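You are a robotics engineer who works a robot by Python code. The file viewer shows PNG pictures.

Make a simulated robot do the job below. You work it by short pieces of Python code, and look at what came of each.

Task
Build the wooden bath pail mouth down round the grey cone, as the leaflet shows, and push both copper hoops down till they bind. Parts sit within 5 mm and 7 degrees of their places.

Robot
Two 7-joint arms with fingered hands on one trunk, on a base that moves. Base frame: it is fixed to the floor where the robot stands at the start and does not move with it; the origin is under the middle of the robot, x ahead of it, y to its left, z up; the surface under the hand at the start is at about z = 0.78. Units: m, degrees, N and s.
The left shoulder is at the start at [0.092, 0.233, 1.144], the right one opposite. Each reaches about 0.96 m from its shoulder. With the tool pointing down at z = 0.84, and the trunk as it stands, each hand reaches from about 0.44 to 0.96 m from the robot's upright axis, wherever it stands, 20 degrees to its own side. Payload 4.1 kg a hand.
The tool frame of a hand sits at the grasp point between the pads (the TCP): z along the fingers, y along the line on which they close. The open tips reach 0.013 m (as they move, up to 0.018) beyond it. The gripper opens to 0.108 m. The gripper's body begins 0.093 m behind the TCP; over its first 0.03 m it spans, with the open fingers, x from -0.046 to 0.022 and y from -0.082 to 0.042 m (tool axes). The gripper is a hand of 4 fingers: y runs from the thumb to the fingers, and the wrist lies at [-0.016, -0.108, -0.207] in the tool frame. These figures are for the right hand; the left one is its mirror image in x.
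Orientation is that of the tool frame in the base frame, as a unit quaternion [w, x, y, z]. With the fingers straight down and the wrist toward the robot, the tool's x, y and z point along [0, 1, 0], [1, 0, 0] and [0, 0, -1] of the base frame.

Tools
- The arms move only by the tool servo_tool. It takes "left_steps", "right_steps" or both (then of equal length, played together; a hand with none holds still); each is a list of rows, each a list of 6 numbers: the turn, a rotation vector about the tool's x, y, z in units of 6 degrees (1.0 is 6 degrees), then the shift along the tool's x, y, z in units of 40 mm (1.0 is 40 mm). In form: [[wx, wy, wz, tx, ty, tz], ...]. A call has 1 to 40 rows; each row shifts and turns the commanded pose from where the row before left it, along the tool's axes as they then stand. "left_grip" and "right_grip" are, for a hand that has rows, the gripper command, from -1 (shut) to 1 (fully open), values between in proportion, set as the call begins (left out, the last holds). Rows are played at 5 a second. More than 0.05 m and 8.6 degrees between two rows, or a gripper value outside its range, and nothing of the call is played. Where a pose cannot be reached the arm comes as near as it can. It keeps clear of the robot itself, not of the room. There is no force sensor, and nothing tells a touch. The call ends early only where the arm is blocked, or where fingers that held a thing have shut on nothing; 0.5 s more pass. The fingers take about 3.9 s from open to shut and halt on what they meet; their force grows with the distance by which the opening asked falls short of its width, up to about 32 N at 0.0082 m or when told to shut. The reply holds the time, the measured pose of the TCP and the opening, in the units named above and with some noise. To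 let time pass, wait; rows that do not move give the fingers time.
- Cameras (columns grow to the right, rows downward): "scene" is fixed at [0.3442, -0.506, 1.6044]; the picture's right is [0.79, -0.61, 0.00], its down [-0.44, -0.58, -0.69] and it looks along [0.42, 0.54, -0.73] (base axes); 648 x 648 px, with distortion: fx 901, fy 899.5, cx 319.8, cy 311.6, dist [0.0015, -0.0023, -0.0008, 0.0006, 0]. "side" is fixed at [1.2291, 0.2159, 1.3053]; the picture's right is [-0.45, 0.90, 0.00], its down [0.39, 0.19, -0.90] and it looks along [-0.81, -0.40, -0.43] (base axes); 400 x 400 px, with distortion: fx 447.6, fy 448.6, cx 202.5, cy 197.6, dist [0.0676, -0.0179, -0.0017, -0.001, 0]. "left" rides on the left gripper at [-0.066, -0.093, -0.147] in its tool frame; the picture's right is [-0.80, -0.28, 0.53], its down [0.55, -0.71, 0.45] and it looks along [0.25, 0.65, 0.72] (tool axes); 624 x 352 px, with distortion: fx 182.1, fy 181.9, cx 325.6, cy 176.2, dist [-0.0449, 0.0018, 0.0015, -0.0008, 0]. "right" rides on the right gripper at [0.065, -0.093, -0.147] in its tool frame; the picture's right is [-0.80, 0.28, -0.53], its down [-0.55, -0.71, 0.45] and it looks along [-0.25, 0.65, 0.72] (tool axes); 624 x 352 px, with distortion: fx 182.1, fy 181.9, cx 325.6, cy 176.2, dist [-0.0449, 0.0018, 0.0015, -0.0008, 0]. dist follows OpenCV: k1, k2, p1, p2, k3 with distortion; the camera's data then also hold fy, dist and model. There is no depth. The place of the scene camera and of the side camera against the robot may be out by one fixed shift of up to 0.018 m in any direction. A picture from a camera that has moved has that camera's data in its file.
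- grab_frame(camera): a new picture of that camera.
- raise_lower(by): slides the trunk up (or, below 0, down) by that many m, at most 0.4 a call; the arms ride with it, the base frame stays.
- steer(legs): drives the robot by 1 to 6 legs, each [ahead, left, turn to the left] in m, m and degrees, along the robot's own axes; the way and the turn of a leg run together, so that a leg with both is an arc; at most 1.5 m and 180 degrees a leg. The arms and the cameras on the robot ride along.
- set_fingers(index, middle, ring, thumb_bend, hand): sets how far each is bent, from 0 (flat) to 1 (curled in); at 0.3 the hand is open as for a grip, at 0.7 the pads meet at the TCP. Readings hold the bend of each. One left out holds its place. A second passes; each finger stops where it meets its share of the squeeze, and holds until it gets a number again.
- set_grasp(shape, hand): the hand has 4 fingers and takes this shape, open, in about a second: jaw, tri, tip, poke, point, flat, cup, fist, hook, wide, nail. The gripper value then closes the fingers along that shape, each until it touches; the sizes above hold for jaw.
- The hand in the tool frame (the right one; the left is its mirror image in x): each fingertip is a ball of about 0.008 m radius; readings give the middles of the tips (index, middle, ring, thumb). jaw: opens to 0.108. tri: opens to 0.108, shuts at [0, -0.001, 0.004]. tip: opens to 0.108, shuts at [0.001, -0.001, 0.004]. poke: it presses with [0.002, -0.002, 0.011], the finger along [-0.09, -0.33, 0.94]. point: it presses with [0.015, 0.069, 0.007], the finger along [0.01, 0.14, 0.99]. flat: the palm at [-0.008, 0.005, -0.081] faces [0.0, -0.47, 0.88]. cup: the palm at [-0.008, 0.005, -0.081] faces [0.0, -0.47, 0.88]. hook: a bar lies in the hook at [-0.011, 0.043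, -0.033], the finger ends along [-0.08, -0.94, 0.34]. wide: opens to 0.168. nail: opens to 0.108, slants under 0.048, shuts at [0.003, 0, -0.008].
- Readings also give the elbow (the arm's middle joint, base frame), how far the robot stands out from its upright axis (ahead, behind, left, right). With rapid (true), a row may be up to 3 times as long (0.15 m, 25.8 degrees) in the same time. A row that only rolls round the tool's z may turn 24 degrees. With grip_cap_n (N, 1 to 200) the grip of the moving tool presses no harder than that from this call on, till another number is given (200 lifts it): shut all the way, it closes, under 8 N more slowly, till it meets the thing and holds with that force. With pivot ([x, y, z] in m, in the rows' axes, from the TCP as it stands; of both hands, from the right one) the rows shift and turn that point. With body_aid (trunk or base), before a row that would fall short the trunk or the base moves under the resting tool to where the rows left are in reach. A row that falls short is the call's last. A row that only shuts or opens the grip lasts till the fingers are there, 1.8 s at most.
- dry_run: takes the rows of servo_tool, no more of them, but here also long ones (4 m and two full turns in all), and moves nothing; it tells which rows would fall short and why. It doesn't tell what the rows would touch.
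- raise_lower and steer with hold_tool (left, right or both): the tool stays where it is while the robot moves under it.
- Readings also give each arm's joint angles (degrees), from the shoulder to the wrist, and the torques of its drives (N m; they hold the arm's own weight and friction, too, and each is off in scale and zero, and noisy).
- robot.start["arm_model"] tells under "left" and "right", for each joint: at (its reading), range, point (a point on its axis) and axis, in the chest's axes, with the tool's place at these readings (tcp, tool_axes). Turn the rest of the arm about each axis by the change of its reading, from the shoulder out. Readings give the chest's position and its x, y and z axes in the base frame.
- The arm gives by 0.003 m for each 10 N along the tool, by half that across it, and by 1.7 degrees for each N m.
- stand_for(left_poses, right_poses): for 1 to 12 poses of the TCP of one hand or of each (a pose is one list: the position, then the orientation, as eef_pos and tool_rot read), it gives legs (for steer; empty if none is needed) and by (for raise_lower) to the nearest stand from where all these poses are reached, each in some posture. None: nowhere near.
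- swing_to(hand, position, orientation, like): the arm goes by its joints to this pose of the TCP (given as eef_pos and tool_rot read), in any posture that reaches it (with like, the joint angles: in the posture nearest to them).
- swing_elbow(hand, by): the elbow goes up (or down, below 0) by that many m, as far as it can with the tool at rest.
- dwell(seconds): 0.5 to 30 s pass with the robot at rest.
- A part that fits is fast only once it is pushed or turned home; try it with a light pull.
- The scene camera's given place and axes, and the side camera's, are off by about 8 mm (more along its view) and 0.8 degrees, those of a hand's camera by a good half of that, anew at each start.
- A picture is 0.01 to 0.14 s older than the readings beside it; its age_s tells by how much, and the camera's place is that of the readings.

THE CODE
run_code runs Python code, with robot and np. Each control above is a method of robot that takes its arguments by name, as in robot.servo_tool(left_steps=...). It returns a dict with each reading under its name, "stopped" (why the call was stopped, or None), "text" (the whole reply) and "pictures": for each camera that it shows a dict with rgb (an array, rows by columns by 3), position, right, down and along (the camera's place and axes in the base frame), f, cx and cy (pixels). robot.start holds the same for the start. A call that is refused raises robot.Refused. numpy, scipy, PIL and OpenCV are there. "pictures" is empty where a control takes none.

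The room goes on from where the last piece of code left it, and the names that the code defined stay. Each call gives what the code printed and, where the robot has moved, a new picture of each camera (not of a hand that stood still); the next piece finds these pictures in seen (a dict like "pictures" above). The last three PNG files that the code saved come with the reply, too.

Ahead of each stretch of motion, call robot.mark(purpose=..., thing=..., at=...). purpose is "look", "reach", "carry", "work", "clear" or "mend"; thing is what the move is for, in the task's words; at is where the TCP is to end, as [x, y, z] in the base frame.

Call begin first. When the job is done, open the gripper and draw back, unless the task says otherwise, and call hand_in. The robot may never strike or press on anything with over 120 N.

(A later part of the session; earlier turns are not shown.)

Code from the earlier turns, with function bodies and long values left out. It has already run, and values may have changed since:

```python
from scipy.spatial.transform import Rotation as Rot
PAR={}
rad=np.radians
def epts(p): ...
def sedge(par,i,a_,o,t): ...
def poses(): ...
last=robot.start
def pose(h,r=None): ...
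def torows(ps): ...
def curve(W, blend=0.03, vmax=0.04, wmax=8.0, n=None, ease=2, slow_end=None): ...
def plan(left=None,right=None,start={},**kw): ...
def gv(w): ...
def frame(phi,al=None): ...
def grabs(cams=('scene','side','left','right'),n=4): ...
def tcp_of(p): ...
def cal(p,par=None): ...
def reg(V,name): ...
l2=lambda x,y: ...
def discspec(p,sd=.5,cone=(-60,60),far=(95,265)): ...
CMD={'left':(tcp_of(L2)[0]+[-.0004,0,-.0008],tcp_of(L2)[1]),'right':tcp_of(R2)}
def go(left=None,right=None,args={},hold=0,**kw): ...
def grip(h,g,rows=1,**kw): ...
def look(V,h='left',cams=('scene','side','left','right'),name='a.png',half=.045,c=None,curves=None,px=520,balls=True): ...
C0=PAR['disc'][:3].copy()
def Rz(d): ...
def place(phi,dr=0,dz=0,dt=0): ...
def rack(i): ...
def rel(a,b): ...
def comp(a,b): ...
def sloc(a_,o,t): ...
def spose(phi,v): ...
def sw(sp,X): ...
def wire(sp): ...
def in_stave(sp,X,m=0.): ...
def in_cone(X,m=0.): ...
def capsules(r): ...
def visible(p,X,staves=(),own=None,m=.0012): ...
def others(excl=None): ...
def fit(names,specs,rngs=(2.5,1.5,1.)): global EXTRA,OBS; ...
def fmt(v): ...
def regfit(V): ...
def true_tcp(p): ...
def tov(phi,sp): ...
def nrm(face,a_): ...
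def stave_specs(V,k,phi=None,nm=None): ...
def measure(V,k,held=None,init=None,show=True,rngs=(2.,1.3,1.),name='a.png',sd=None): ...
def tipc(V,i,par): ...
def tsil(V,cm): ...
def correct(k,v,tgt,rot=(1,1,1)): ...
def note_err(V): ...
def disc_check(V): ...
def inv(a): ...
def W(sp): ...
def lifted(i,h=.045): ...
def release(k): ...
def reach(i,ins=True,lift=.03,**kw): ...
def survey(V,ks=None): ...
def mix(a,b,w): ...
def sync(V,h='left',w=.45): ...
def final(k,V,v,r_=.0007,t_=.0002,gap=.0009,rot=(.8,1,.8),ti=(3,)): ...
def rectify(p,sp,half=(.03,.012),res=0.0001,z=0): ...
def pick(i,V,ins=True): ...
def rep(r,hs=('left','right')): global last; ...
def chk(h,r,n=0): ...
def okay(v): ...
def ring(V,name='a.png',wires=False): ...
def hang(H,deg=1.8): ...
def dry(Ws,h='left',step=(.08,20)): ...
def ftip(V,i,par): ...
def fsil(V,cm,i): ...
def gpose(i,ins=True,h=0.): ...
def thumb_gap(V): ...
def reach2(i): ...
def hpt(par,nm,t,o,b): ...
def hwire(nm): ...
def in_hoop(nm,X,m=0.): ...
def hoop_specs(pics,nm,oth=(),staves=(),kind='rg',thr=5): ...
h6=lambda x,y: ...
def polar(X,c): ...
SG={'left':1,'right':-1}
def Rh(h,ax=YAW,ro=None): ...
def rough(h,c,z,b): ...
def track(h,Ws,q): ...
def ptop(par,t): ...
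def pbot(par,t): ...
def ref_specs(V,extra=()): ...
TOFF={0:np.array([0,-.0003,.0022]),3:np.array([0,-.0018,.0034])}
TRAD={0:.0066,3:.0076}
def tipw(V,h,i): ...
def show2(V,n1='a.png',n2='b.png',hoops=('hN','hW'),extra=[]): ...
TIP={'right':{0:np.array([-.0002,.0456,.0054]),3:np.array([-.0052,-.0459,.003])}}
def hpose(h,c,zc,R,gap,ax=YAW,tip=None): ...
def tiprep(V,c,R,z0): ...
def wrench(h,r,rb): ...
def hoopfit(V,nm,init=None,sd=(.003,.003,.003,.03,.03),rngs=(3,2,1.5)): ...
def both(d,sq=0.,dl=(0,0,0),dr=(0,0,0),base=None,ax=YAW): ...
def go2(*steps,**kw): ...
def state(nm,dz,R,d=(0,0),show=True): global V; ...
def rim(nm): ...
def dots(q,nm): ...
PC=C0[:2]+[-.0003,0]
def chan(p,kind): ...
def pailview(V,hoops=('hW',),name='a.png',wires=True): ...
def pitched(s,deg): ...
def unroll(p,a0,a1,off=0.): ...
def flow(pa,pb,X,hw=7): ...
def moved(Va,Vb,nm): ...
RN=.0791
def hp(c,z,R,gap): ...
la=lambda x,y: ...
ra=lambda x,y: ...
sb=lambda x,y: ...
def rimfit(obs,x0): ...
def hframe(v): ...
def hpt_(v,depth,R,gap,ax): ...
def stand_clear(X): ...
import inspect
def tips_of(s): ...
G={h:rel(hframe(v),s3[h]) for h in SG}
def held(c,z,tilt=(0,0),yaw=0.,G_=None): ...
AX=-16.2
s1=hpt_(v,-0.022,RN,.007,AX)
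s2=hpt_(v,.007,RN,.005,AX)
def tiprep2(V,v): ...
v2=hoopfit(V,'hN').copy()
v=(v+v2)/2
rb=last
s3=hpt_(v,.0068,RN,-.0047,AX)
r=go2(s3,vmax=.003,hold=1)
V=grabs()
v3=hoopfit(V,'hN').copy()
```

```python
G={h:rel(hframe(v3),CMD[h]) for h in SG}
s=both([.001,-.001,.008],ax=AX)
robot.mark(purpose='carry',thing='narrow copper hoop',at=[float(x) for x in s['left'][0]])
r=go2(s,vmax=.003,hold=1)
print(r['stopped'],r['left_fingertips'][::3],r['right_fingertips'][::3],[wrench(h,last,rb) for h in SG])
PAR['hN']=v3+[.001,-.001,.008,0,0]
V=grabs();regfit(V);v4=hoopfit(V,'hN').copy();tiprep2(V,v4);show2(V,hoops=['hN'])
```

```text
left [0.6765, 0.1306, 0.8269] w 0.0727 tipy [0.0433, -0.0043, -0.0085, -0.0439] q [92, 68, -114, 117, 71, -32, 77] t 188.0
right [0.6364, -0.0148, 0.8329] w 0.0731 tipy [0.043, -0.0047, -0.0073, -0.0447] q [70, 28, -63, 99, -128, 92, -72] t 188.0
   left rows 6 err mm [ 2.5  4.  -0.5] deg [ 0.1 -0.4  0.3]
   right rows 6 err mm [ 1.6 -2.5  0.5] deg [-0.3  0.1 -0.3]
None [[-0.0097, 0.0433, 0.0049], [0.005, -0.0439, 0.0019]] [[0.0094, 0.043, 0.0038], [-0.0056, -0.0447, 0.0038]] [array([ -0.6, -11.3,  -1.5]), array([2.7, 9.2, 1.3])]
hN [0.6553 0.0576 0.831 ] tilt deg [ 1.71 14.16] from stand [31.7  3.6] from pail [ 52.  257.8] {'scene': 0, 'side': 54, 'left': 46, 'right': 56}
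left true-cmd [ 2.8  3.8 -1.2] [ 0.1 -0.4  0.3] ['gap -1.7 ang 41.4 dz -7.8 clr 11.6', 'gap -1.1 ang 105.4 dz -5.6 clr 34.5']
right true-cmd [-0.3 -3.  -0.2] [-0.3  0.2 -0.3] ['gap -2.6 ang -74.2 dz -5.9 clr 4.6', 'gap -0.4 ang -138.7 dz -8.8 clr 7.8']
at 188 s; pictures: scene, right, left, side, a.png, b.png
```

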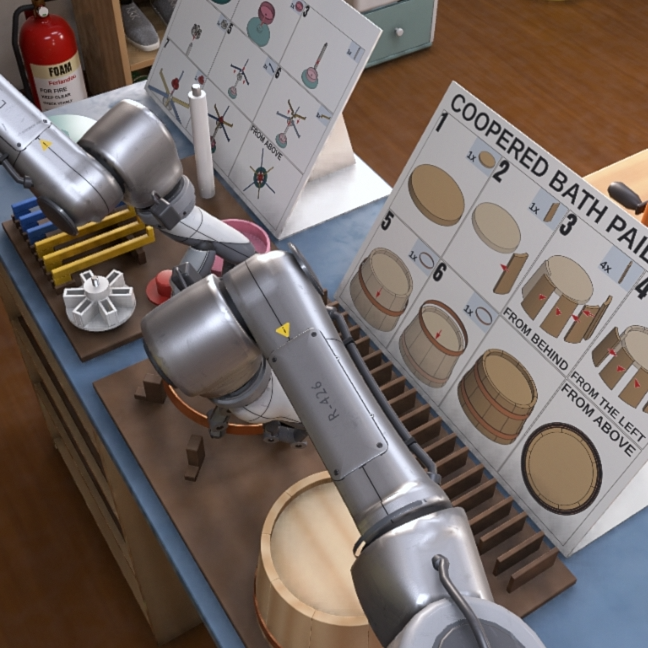

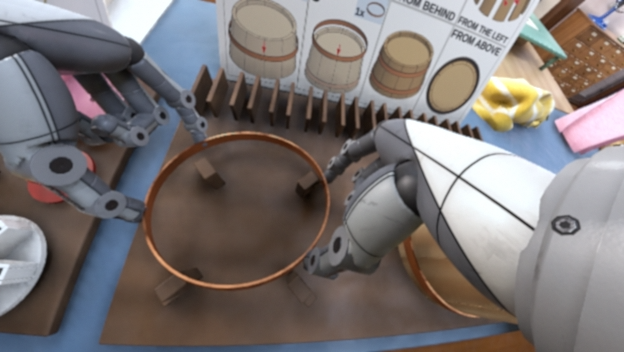

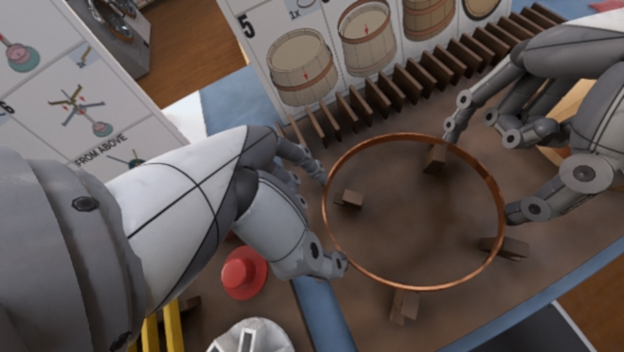

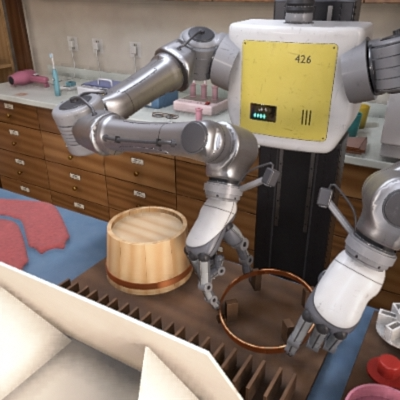

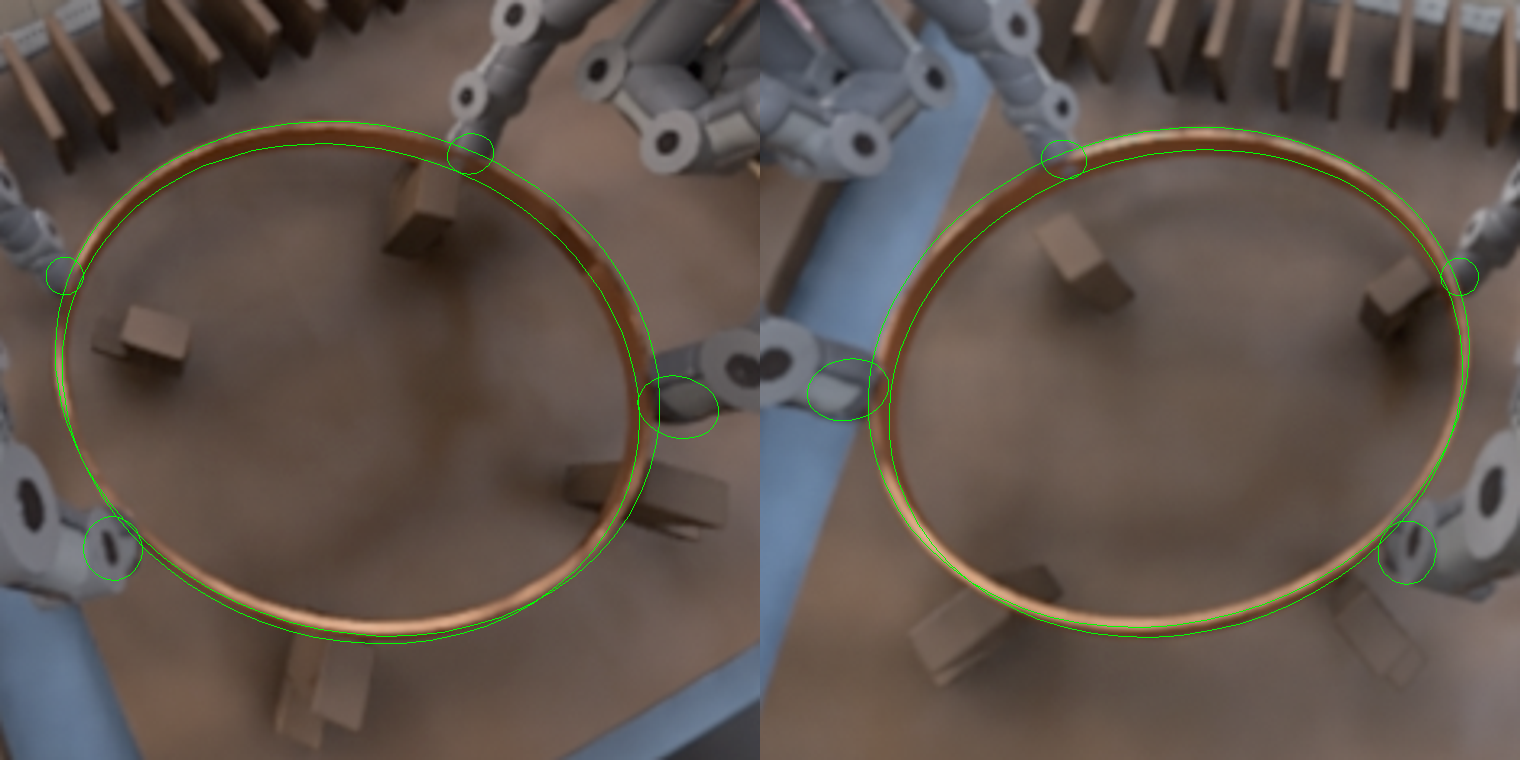

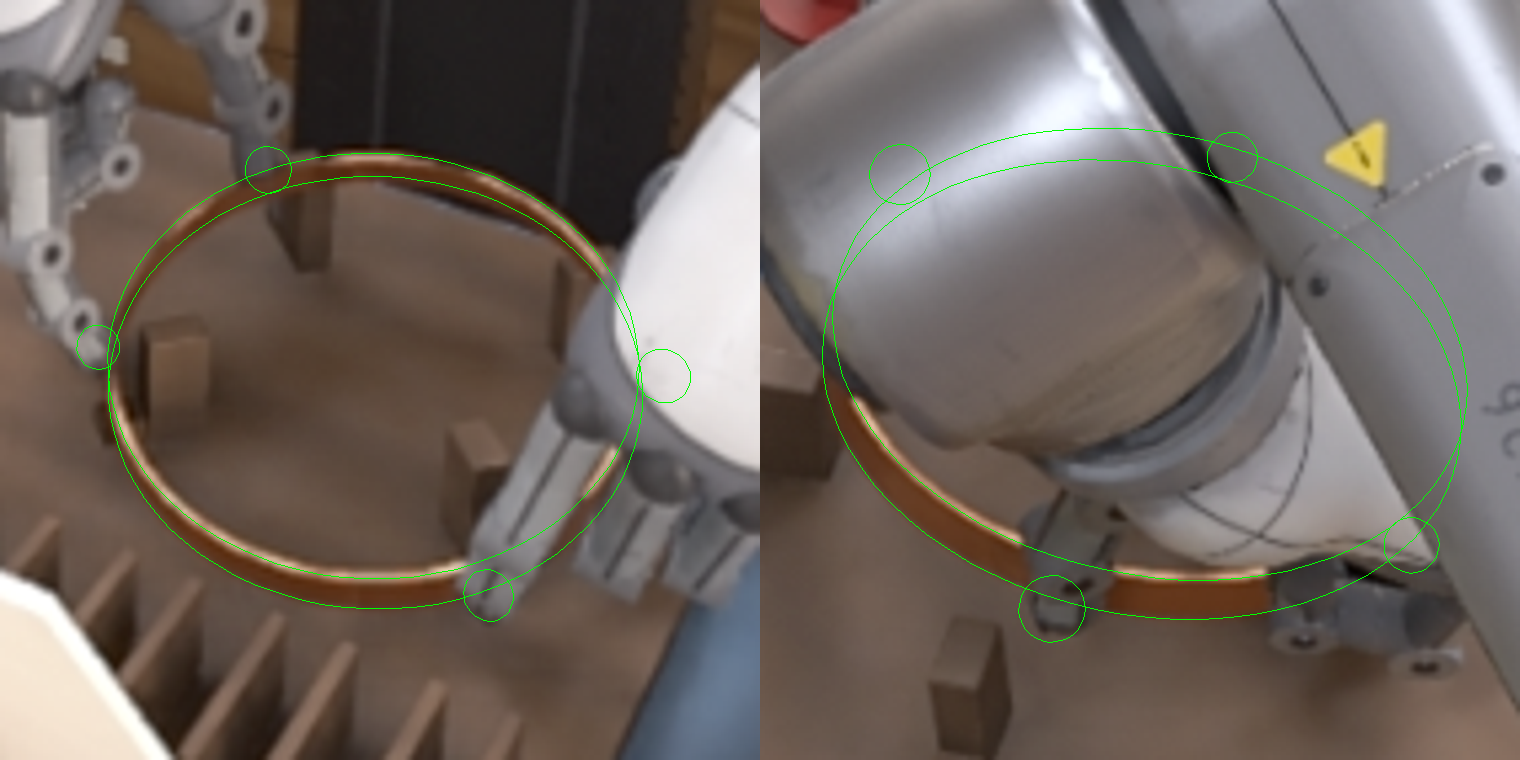

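```python
def frame(c,z,tilt=(0,0),yaw=0.): return (np.array([c[0],c[1],z],float),Rot.from_rotvec([tilt[0],tilt[1],0]).as_matrix()@Rz(yaw))
def carry(F0,Fs,hold=0,dry=False,**kw):
    # rigid two-hand move of the hoop frame F0 through Fs
    G_={h:rel(F0,CMD[h]) for h in SG};C=curve([F0]+list(Fs),**kw)
    P={h:[comp(F,G_[h]) for F in C] for h in SG}
    pl={h+'_steps':torows(P[h])+[[0.]*6]*hold for h in SG}
    if dry: print(len(C)-1,robot.dry_run(**pl)['text']);return C,P
    r=robot.servo_tool(**pl);rep(r,list(SG))
    for h in SG: CMD[h]=P[h][-1];chk(h,r,len(C)-1)
    return r
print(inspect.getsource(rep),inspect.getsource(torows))
Fs=[frame(v4[:2]+[.001,-.002],.865,v4[3:]*.5),frame((.650,.040),.905)]
C,P=carry(hframe(v4),Fs,dry=True,vmax=.012,wmax=2.5,ease=3)
for k in range(len(C)):
    ring=np.array([C[k][0]+C[k][1]@[.078*np.cos(a),.078*np.sin(a),-.012] for a in np.linspace(0,6.28,120)])
    print(k,np.round(C[k][0],3),round(min(stand_clear(X)-TRAD[kk[1]] for kk,X in tips_of({h:P[h][k] for h in SG}).items())*1000,1),round(min(stand_clear(X) for X in ring)*1000,1))
robot.mark(purpose='carry',thing='narrow copper hoop',at=[float(x) for x in P['left'][-1][0]])
r=carry(hframe(v4),Fs,vmax=.012,wmax=2.5,ease=3)
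print(r['stopped'],r['left_fingertips'][::3],r['right_fingertips'][::3])
PAR['hN']=np.array([.650,.040,.905,0,0])
V=grabs();regfit(V);v5=hoopfit(V,'hN').copy();tiprep2(V,v5);show2(V,hoops=['hN'])
```

```text
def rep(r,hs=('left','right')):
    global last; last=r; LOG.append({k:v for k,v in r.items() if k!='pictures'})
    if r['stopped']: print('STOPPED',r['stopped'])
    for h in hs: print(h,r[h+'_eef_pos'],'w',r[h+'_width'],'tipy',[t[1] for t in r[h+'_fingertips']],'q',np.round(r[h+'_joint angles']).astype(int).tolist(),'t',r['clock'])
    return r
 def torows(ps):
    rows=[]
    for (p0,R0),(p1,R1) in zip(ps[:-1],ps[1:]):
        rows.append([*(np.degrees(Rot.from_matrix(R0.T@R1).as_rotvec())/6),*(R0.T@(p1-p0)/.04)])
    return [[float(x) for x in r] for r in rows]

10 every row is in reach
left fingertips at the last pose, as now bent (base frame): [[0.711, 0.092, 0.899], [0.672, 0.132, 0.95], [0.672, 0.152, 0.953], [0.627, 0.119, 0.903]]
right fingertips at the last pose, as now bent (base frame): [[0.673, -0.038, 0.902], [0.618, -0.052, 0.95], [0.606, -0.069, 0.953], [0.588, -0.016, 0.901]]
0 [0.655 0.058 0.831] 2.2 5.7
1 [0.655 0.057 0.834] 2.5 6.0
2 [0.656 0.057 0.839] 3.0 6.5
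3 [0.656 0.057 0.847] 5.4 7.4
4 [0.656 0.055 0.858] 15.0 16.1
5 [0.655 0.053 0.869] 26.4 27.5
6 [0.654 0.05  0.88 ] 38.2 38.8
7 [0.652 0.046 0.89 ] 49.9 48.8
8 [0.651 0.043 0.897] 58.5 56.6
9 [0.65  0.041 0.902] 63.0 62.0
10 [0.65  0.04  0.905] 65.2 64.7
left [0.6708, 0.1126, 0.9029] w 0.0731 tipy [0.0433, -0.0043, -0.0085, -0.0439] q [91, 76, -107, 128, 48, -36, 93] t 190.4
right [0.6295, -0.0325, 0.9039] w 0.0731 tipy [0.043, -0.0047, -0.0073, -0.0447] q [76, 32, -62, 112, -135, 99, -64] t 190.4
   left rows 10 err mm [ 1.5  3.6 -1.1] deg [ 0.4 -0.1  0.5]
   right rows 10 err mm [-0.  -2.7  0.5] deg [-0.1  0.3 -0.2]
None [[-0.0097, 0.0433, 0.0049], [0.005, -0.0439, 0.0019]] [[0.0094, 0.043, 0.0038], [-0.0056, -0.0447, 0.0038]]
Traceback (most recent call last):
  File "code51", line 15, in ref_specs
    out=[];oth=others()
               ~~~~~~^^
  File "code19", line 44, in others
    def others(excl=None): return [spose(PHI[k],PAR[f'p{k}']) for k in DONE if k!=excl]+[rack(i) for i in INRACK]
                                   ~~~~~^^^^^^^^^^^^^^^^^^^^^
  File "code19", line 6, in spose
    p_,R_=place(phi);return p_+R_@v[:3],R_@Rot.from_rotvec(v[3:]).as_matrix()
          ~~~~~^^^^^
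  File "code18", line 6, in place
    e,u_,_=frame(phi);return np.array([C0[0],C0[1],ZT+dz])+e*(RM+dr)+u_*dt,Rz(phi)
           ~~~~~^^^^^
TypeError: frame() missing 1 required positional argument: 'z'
at 190 s; pictures: scene, right, left, side
```

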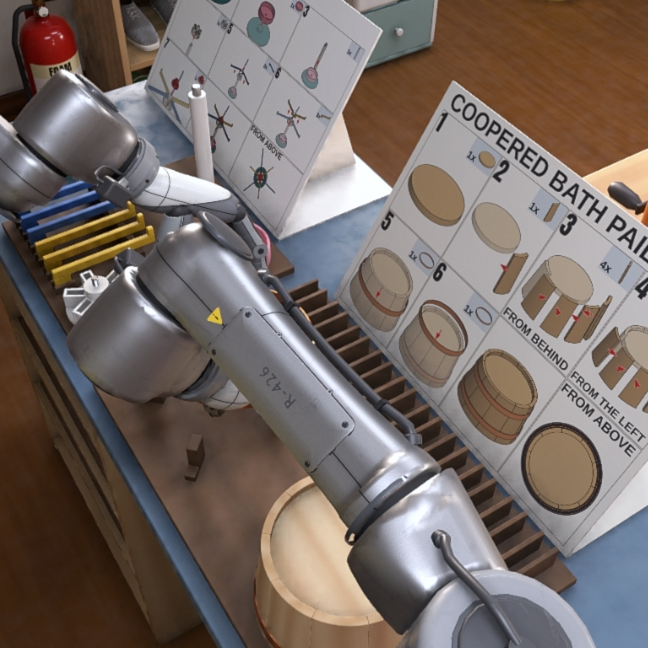

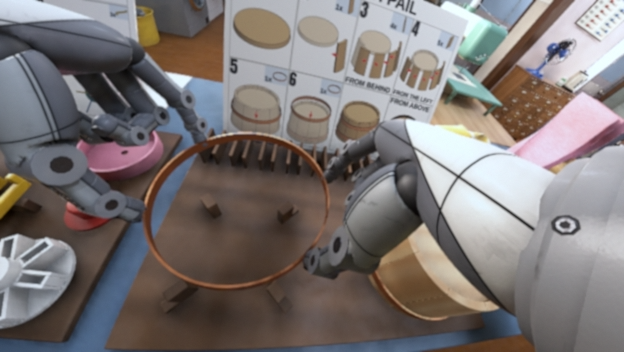

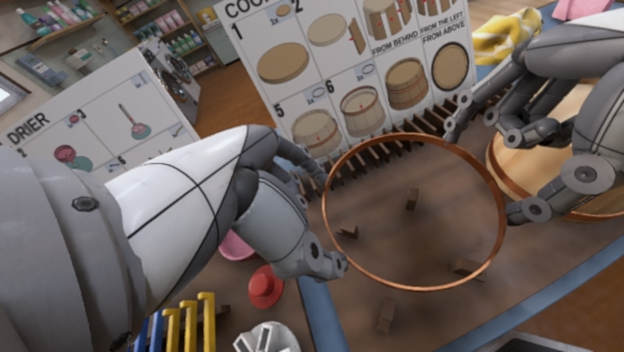

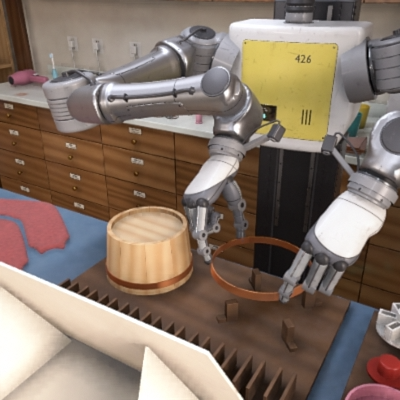

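```python
import linecache
hfr=frame
exec(''.join(linecache.getlines('code12')[46:49]))
PAR['hN']=np.array([.650,.040,.905,0,0])
V=grabs();regfit(V);v5=hoopfit(V,'hN').copy();tiprep2(V,v5);show2(V,hoops=['hN'])
for h in SG: print([j['range'] for j in robot.start['arm_model'][h]['joints']] if 'joints' in robot.start['arm_model'][h] else robot.start['arm_model'][h])
Fs=[hfr((.645,.010),.921,(-rad(.2),0)),hfr(PC+[.002,.01],.921,(-rad(1.2),0)),hfr(PC,.913,(-rad(1.3),0))]
_=carry(hframe(v5),Fs,dry=True,vmax=.016,ease=4)
```

```text
hN [0.6493 0.0406 0.9045] tilt deg [-0.09  0.2 ] from stand [ 25.7 -13.3] from pail [ 46.  240.8] {'scene': 4, 'side': 55, 'left': 56, 'right': 56}
left true-cmd [ 1.1  4.1 -0.6] [ 0.4 -0.   0.4] ['gap -2.8 ang 41.8 dz -7.3 clr 65.6', 'gap -1.2 ang 106.3 dz -4.7 clr 74.7']
right true-cmd [-0.6 -2.6 -0.1] [-0.1  0.3 -0.2] ['gap -2.3 ang -73.9 dz -5.5 clr 69.4', 'gap -0.5 ang -138.3 dz -8.4 clr 64.2']
{'at': [85.37, 58.12, -43.72, 123.93, 75.71, -105.56, 77.62], 'range': [[-66.0, 170.0], [-23.0, 147.0], [-147.0, 147.0], [2.0, 144.0], [-164.0, 164.0], [-115.0, 115.0], [-172.0, 172.0]], 'point': [[0.0659, 0.1665, 0.0004], [0.0875, 0.2342, 0.0195], [0.1739, 0.3082, 0.0354], [0.3916, 0.4587, 0.0881], [0.4204, 0.3638, 0.1363], [0.4713, 0.1667, 0.2511], [0.5047, 0.1666, 0.2074]], 'axis': [[0.0011, -0.9556, -0.2948], [0.0772, -0.2938, 0.9527], [-0.7526, -0.644, -0.1376], [0.4193, -0.3075, -0.8542], [-0.0013, 0.9407, -0.3392], [-0.7763, -0.2148, -0.5927], [-0.607, 0.0006, 0.7947]], 'slides': [False, False, False, False, False, False, False], 'tcp': [0.5808, 0.1503, 0.0449], 'tool_axes': [[0.0, 1.0, -0.0007], [1.0, 0.0, 0.0065], [0.0065, -0.0007, -1.0]]}
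{'at': [62.53, 84.41, -14.24, 117.05, -92.3, 101.6, -134.02], 'range': [[-66.0, 170.0], [-23.0, 147.0], [-147.0, 147.0], [2.0, 144.0], [-164.0, 164.0], [-115.0, 115.0], [-172.0, 172.0]], 'point': [[0.0659, -0.1648, 0.0007], [0.0851, -0.2349, 0.012], [0.1245, -0.3422, 0.0239], [0.2369, -0.5824, 0.0736], [0.3001, -0.5297, 0.147], [0.3569, -0.3262, 0.247], [0.3903, -0.3262, 0.2033]], 'axis': [[-0.0011, -0.9551, 0.2962], [-0.4582, -0.2628, -0.8491], [0.3432, -0.9335, 0.1038], [-0.682, -0.1717, 0.711], [0.4191, 0.7049, 0.5722], [-0.5716, 0.6945, -0.4369], [0.6067, -0.0007, -0.7949]], 'slides': [False, False, False, False, False, False, False], 'tcp': [0.4664, -0.3102, 0.0407], 'tool_axes': [[0.0001, 1.0, -0.0009], [1.0, 0.0, 0.0062], [0.0062, -0.0009, -1.0]]}
20 every row is in reach
left fingertips at the last pose, as now bent (base frame): [[0.665, -0.148, 0.907], [0.626, -0.107, 0.956], [0.625, -0.087, 0.959], [0.581, -0.122, 0.91]]
right fingertips at the last pose, as now bent (base frame): [[0.627, -0.279, 0.912], [0.571, -0.292, 0.96], [0.56, -0.308, 0.963], [0.542, -0.257, 0.91]]
at 190 s; pictures: scene, side, a.png, b.png
```

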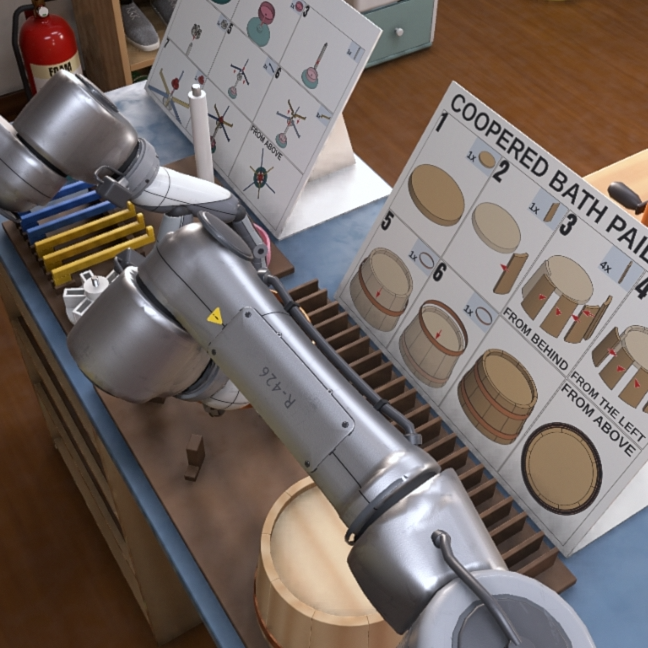

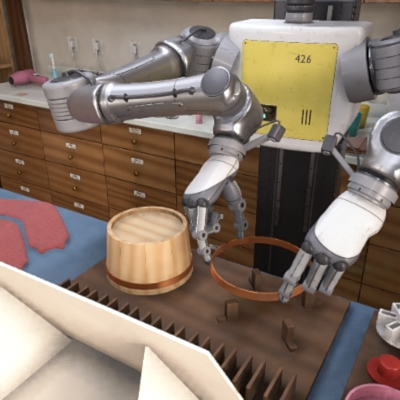

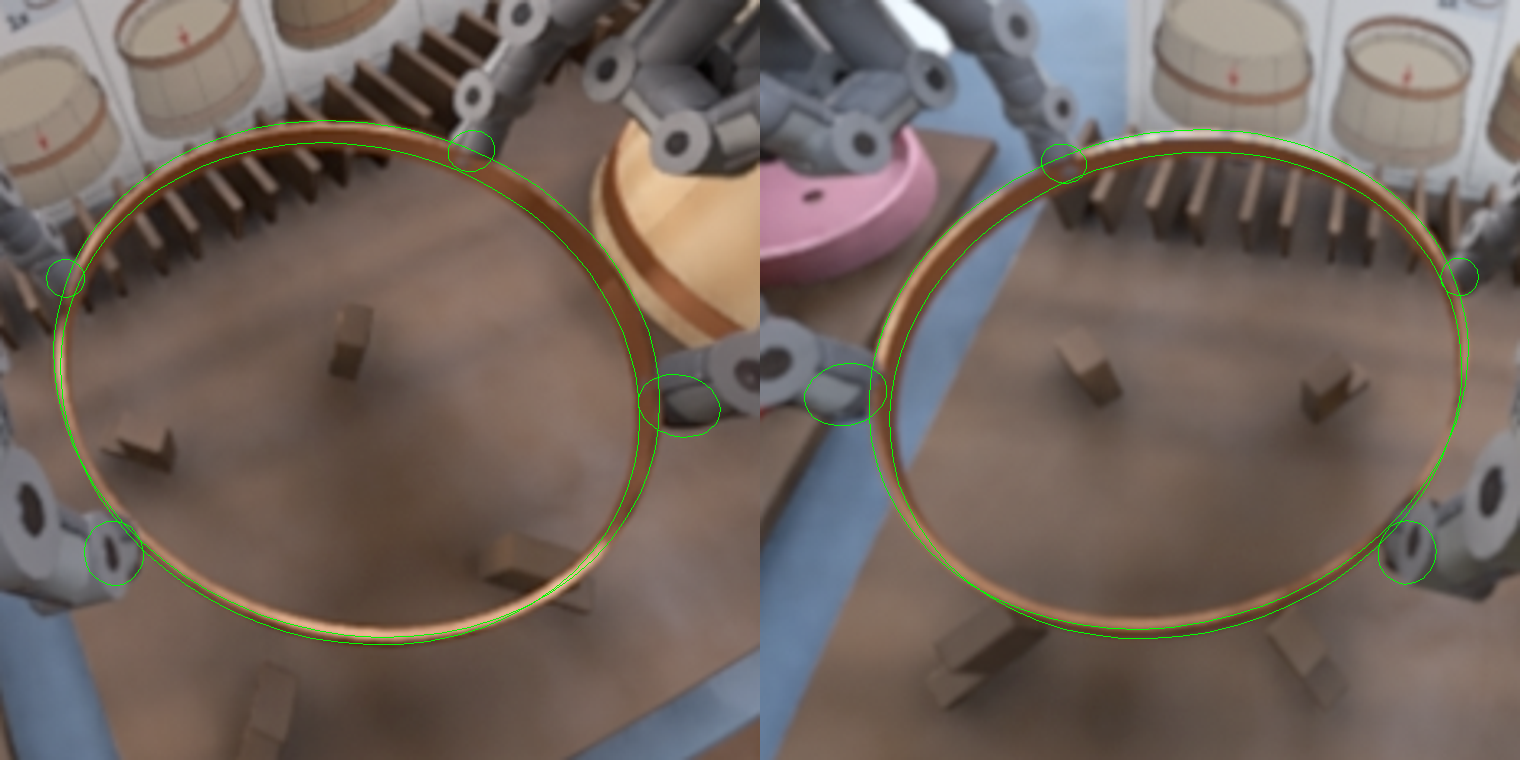

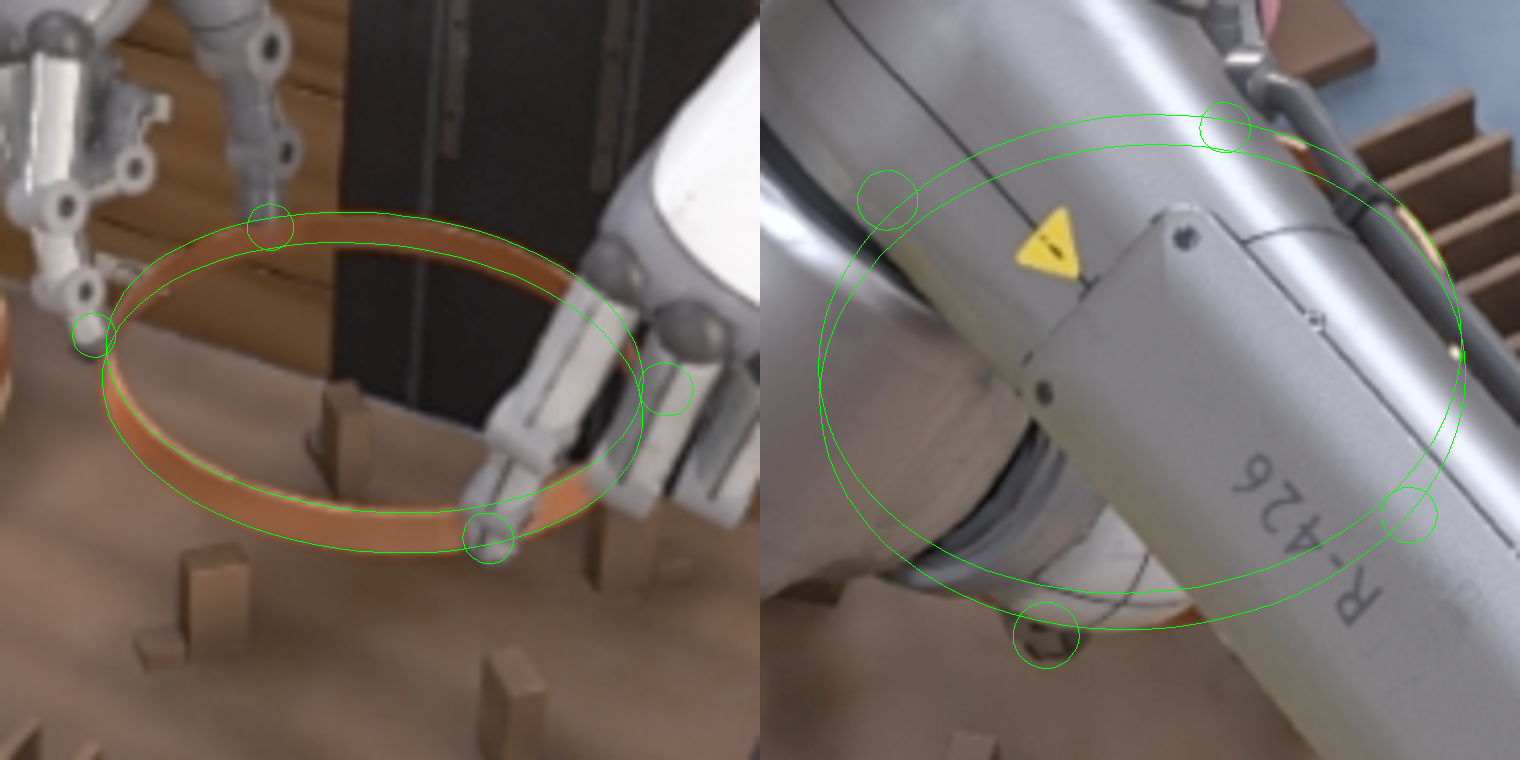

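```python
Fs=[hfr((.645,.010),.923,(-rad(.2),0)),hfr(PC+[.002,.01],.923,(-rad(1.2),0)),hfr(PC,.913,(-rad(1.3),0))]
robot.mark(purpose='carry',thing='narrow copper hoop',at=[float(x) for x in comp(Fs[-1],rel(hframe(v5),CMD['left']))[0]])
r=carry(hframe(v5),Fs,vmax=.016,ease=4)
print(r['stopped'],r['left_fingertips'][::3],r['right_fingertips'][::3])
PAR['hN']=np.array([*PC,.913,0,0]);HK='cu'
V=grabs();regfit(V);v6=hoopfit(V,'hN').copy();tiprep2(V,v6);show2(V,hoops=['hN']);print(PC,C0)
```

```text
left [0.6253, -0.1298, 0.9123] w 0.0721 tipy [0.0419, -0.0043, -0.0085, -0.0439] q [94, 44, -99, 127, 43, -58, 120] t 194.8
right [0.5839, -0.2752, 0.9141] w 0.0733 tipy [0.0437, -0.0047, -0.0073, -0.0443] q [62, 73, -55, 134, -126, 83, -75] t 194.8
   left rows 20 err mm [2.3 2.  1.1] deg [ 0.5 -0.3  0.1]
   right rows 20 err mm [ 0.6 -4.5  0.7] deg [-0.   0.1 -0.1]
None [[-0.0081, 0.0419, 0.0052], [0.0044, -0.0439, 0.0036]] [[0.0086, 0.0437, 0.0046], [-0.005, -0.0443, 0.0038]]
hN [ 0.6039 -0.2023  0.9115] tilt deg [-1.64  0.5 ] from stand [ -19.7 -256.2] from pail [ 0.6 -2.1] {'scene': 25, 'side': 36, 'left': 45, 'right': 56}
left true-cmd [2.1 1.  1.2] [ 0.6 -0.2 -0. ] ['gap -3.5 ang 42.6 dz -3.7 clr 107.6', 'gap -2.8 ang 106.7 dz -2.6 clr 107.7']
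right true-cmd [ 0.  -4.2  0.2] [-0.1  0.2 -0.1] ['gap -2.2 ang -73.9 dz -4.9 clr 110.5', 'gap -1.2 ang -138.6 dz -7.4 clr 107.2']
[ 0.603  -0.2002] [ 0.6033 -0.2002  0.8826]
at 195 s; pictures: scene, right, left, side, a.png, b.png
```

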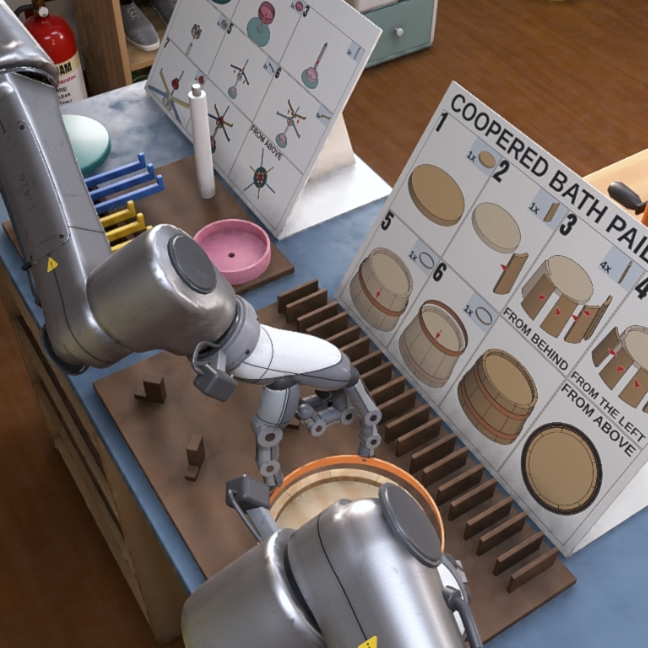

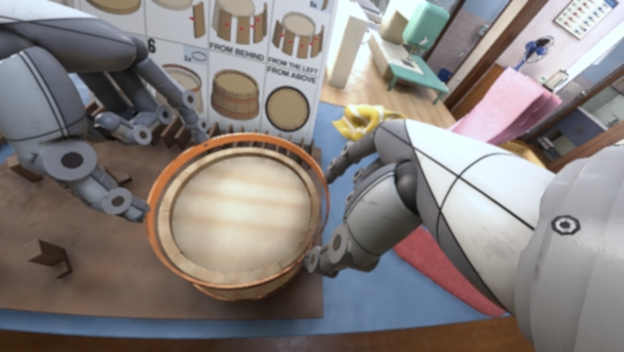

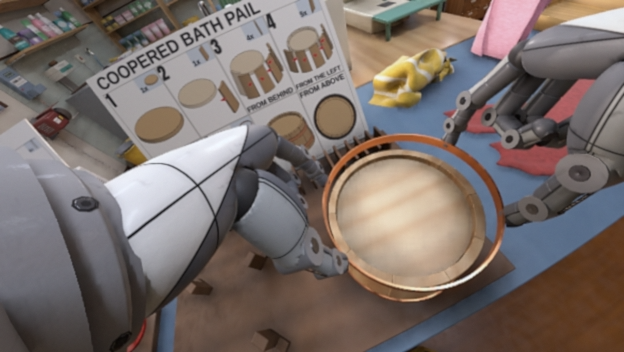

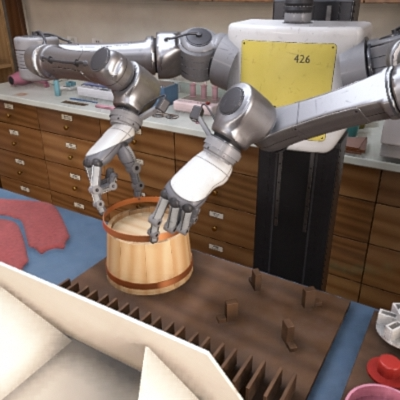

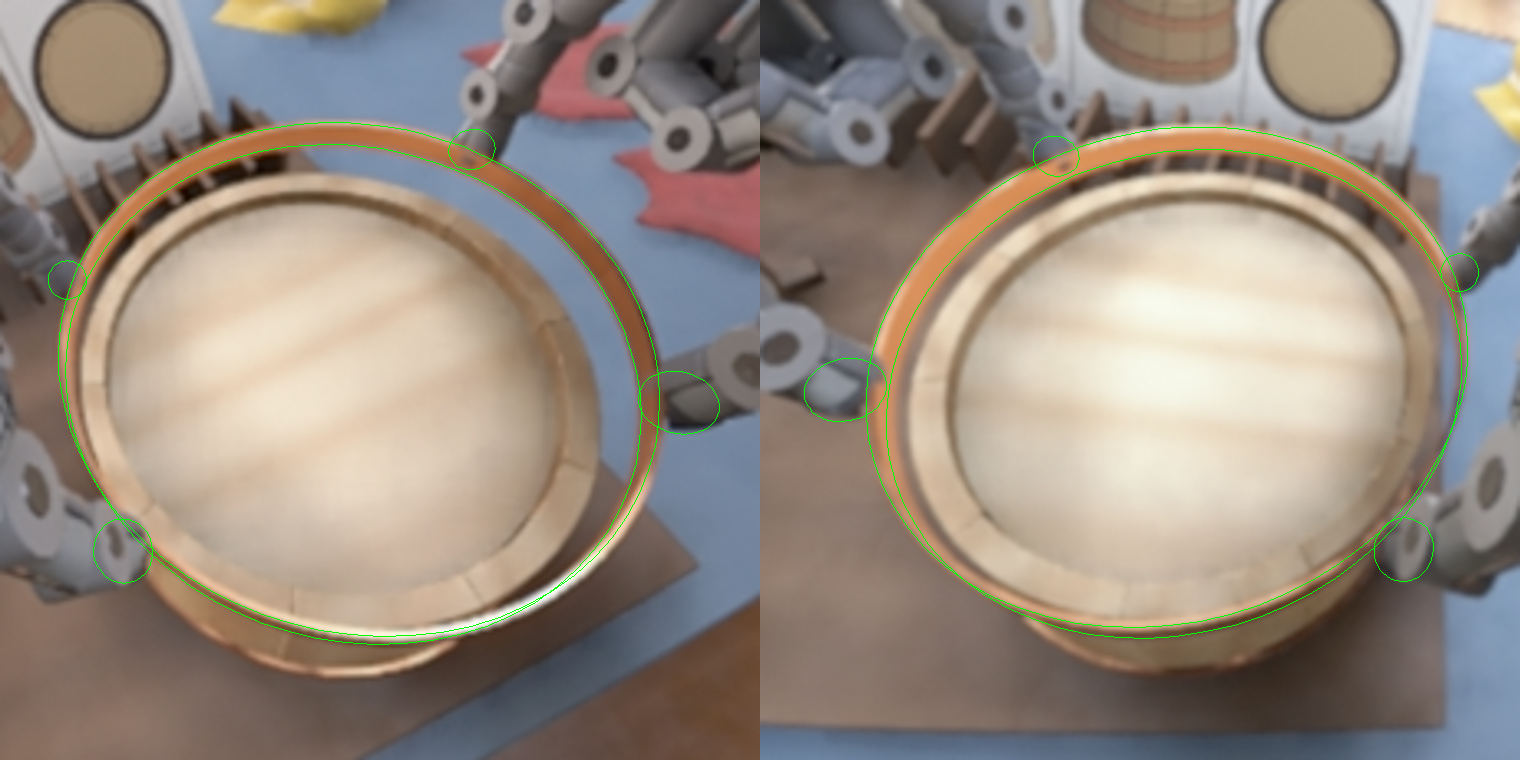

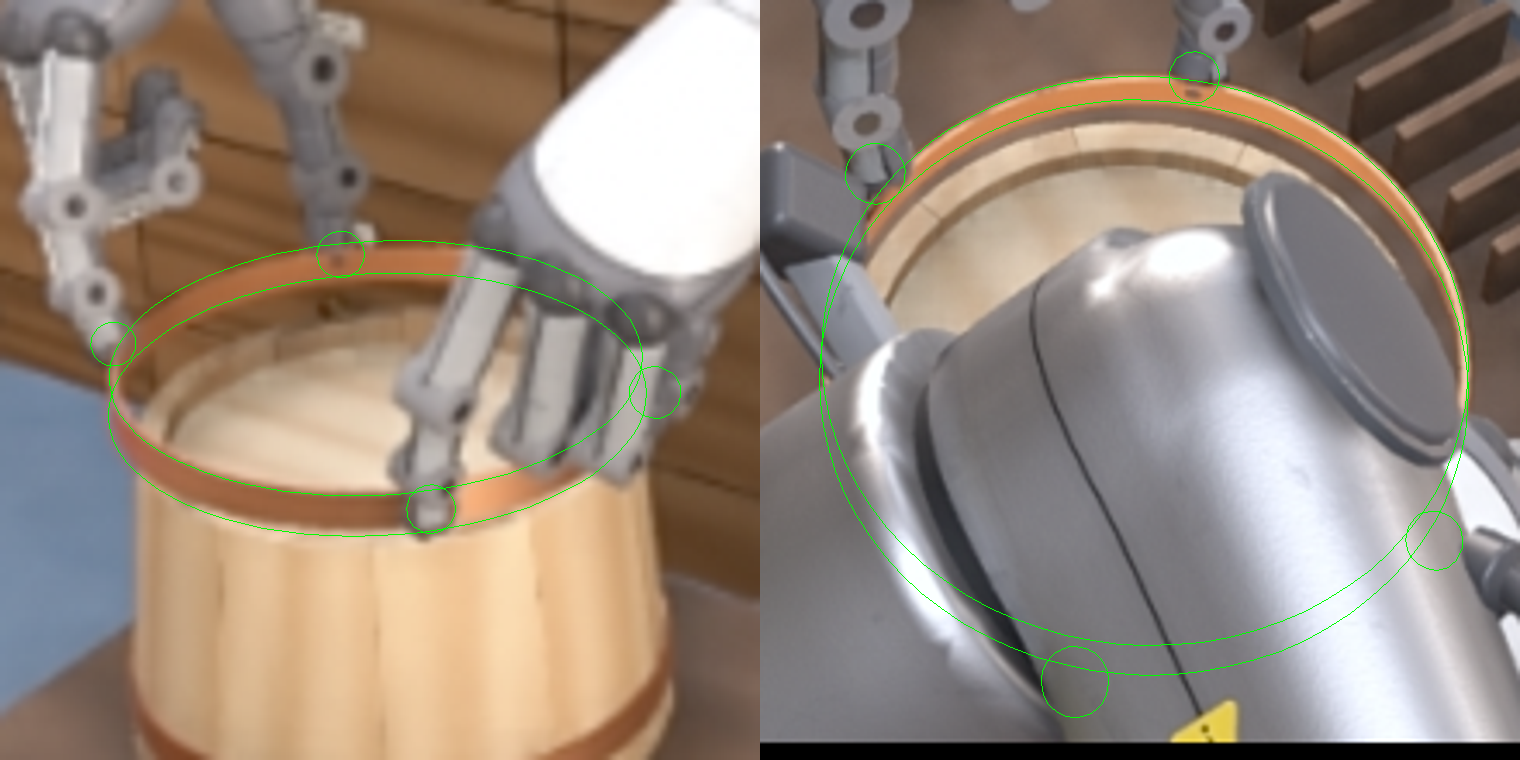

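```python
PC2=np.array([.6033,-.2002])
Fs=[hfr(PC2,.9075),hfr(PC2,.878)]
robot.mark(purpose='carry',thing='narrow copper hoop',at=[float(x) for x in comp(Fs[-1],rel(hframe(v6),CMD['left']))[0]])
V6=V
r=carry(hframe(v6),Fs,vmax=.006,wmax=1.,ease=2,blend=.002)
print(r['stopped'],r['left_fingertips'][::3],r['right_fingertips'][::3])
PAR['hN']=np.array([*PC2,.878,0,0])
V=grabs();regfit(V);v7=hoopfit(V,'hN').copy();tiprep2(V,v7);show2(V,hoops=['hN']);V7=V
```

```text
left [0.6253, -0.1292, 0.8789] w 0.0718 tipy [0.0419, -0.0043, -0.0085, -0.0431] q [92, 42, -101, 126, 39, -59, 121] t 197.1
right [0.5838, -0.2739, 0.8762] w 0.0741 tipy [0.0445, -0.0047, -0.0073, -0.0442] q [58, 72, -56, 134, -133, 80, -73] t 197.1
   left rows 9 err mm [ 2.9  0.6 -1. ] deg [0.2 0.3 0.2]
   right rows 9 err mm [ 1.2 -5.3 -1.5] deg [-0.2 -0.2  0. ]
None [[-0.0081, 0.0419, 0.0052], [0.0052, -0.0431, 0.0049]] [[0.0059, 0.0445, 0.0046], [-0.0053, -0.0442, 0.0019]]
hN [ 0.6036 -0.2011  0.8781] tilt deg [-0.25  0.49] from stand [ -20.1 -255.1] from pail [ 0.3 -1. ] {'scene': 0, 'side': 20, 'left': 1, 'right': 12}
left true-cmd [ 1.9  1.2 -0.6] [0.2 0.3 0.1] ['gap -2.9 ang 43.3 dz -5.1 clr 74.1', 'gap -1.7 ang 106.2 dz -5.5 clr 73.3']
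right true-cmd [-0.4 -3.9 -0.5] [-0.1 -0.2  0. ] ['gap -1.1 ang -74.7 dz -6.4 clr 73.7', 'gap -0.8 ang -139.1 dz -7.5 clr 72.3']
at 197 s; pictures: scene, right, left, side, a.png, b.png
```

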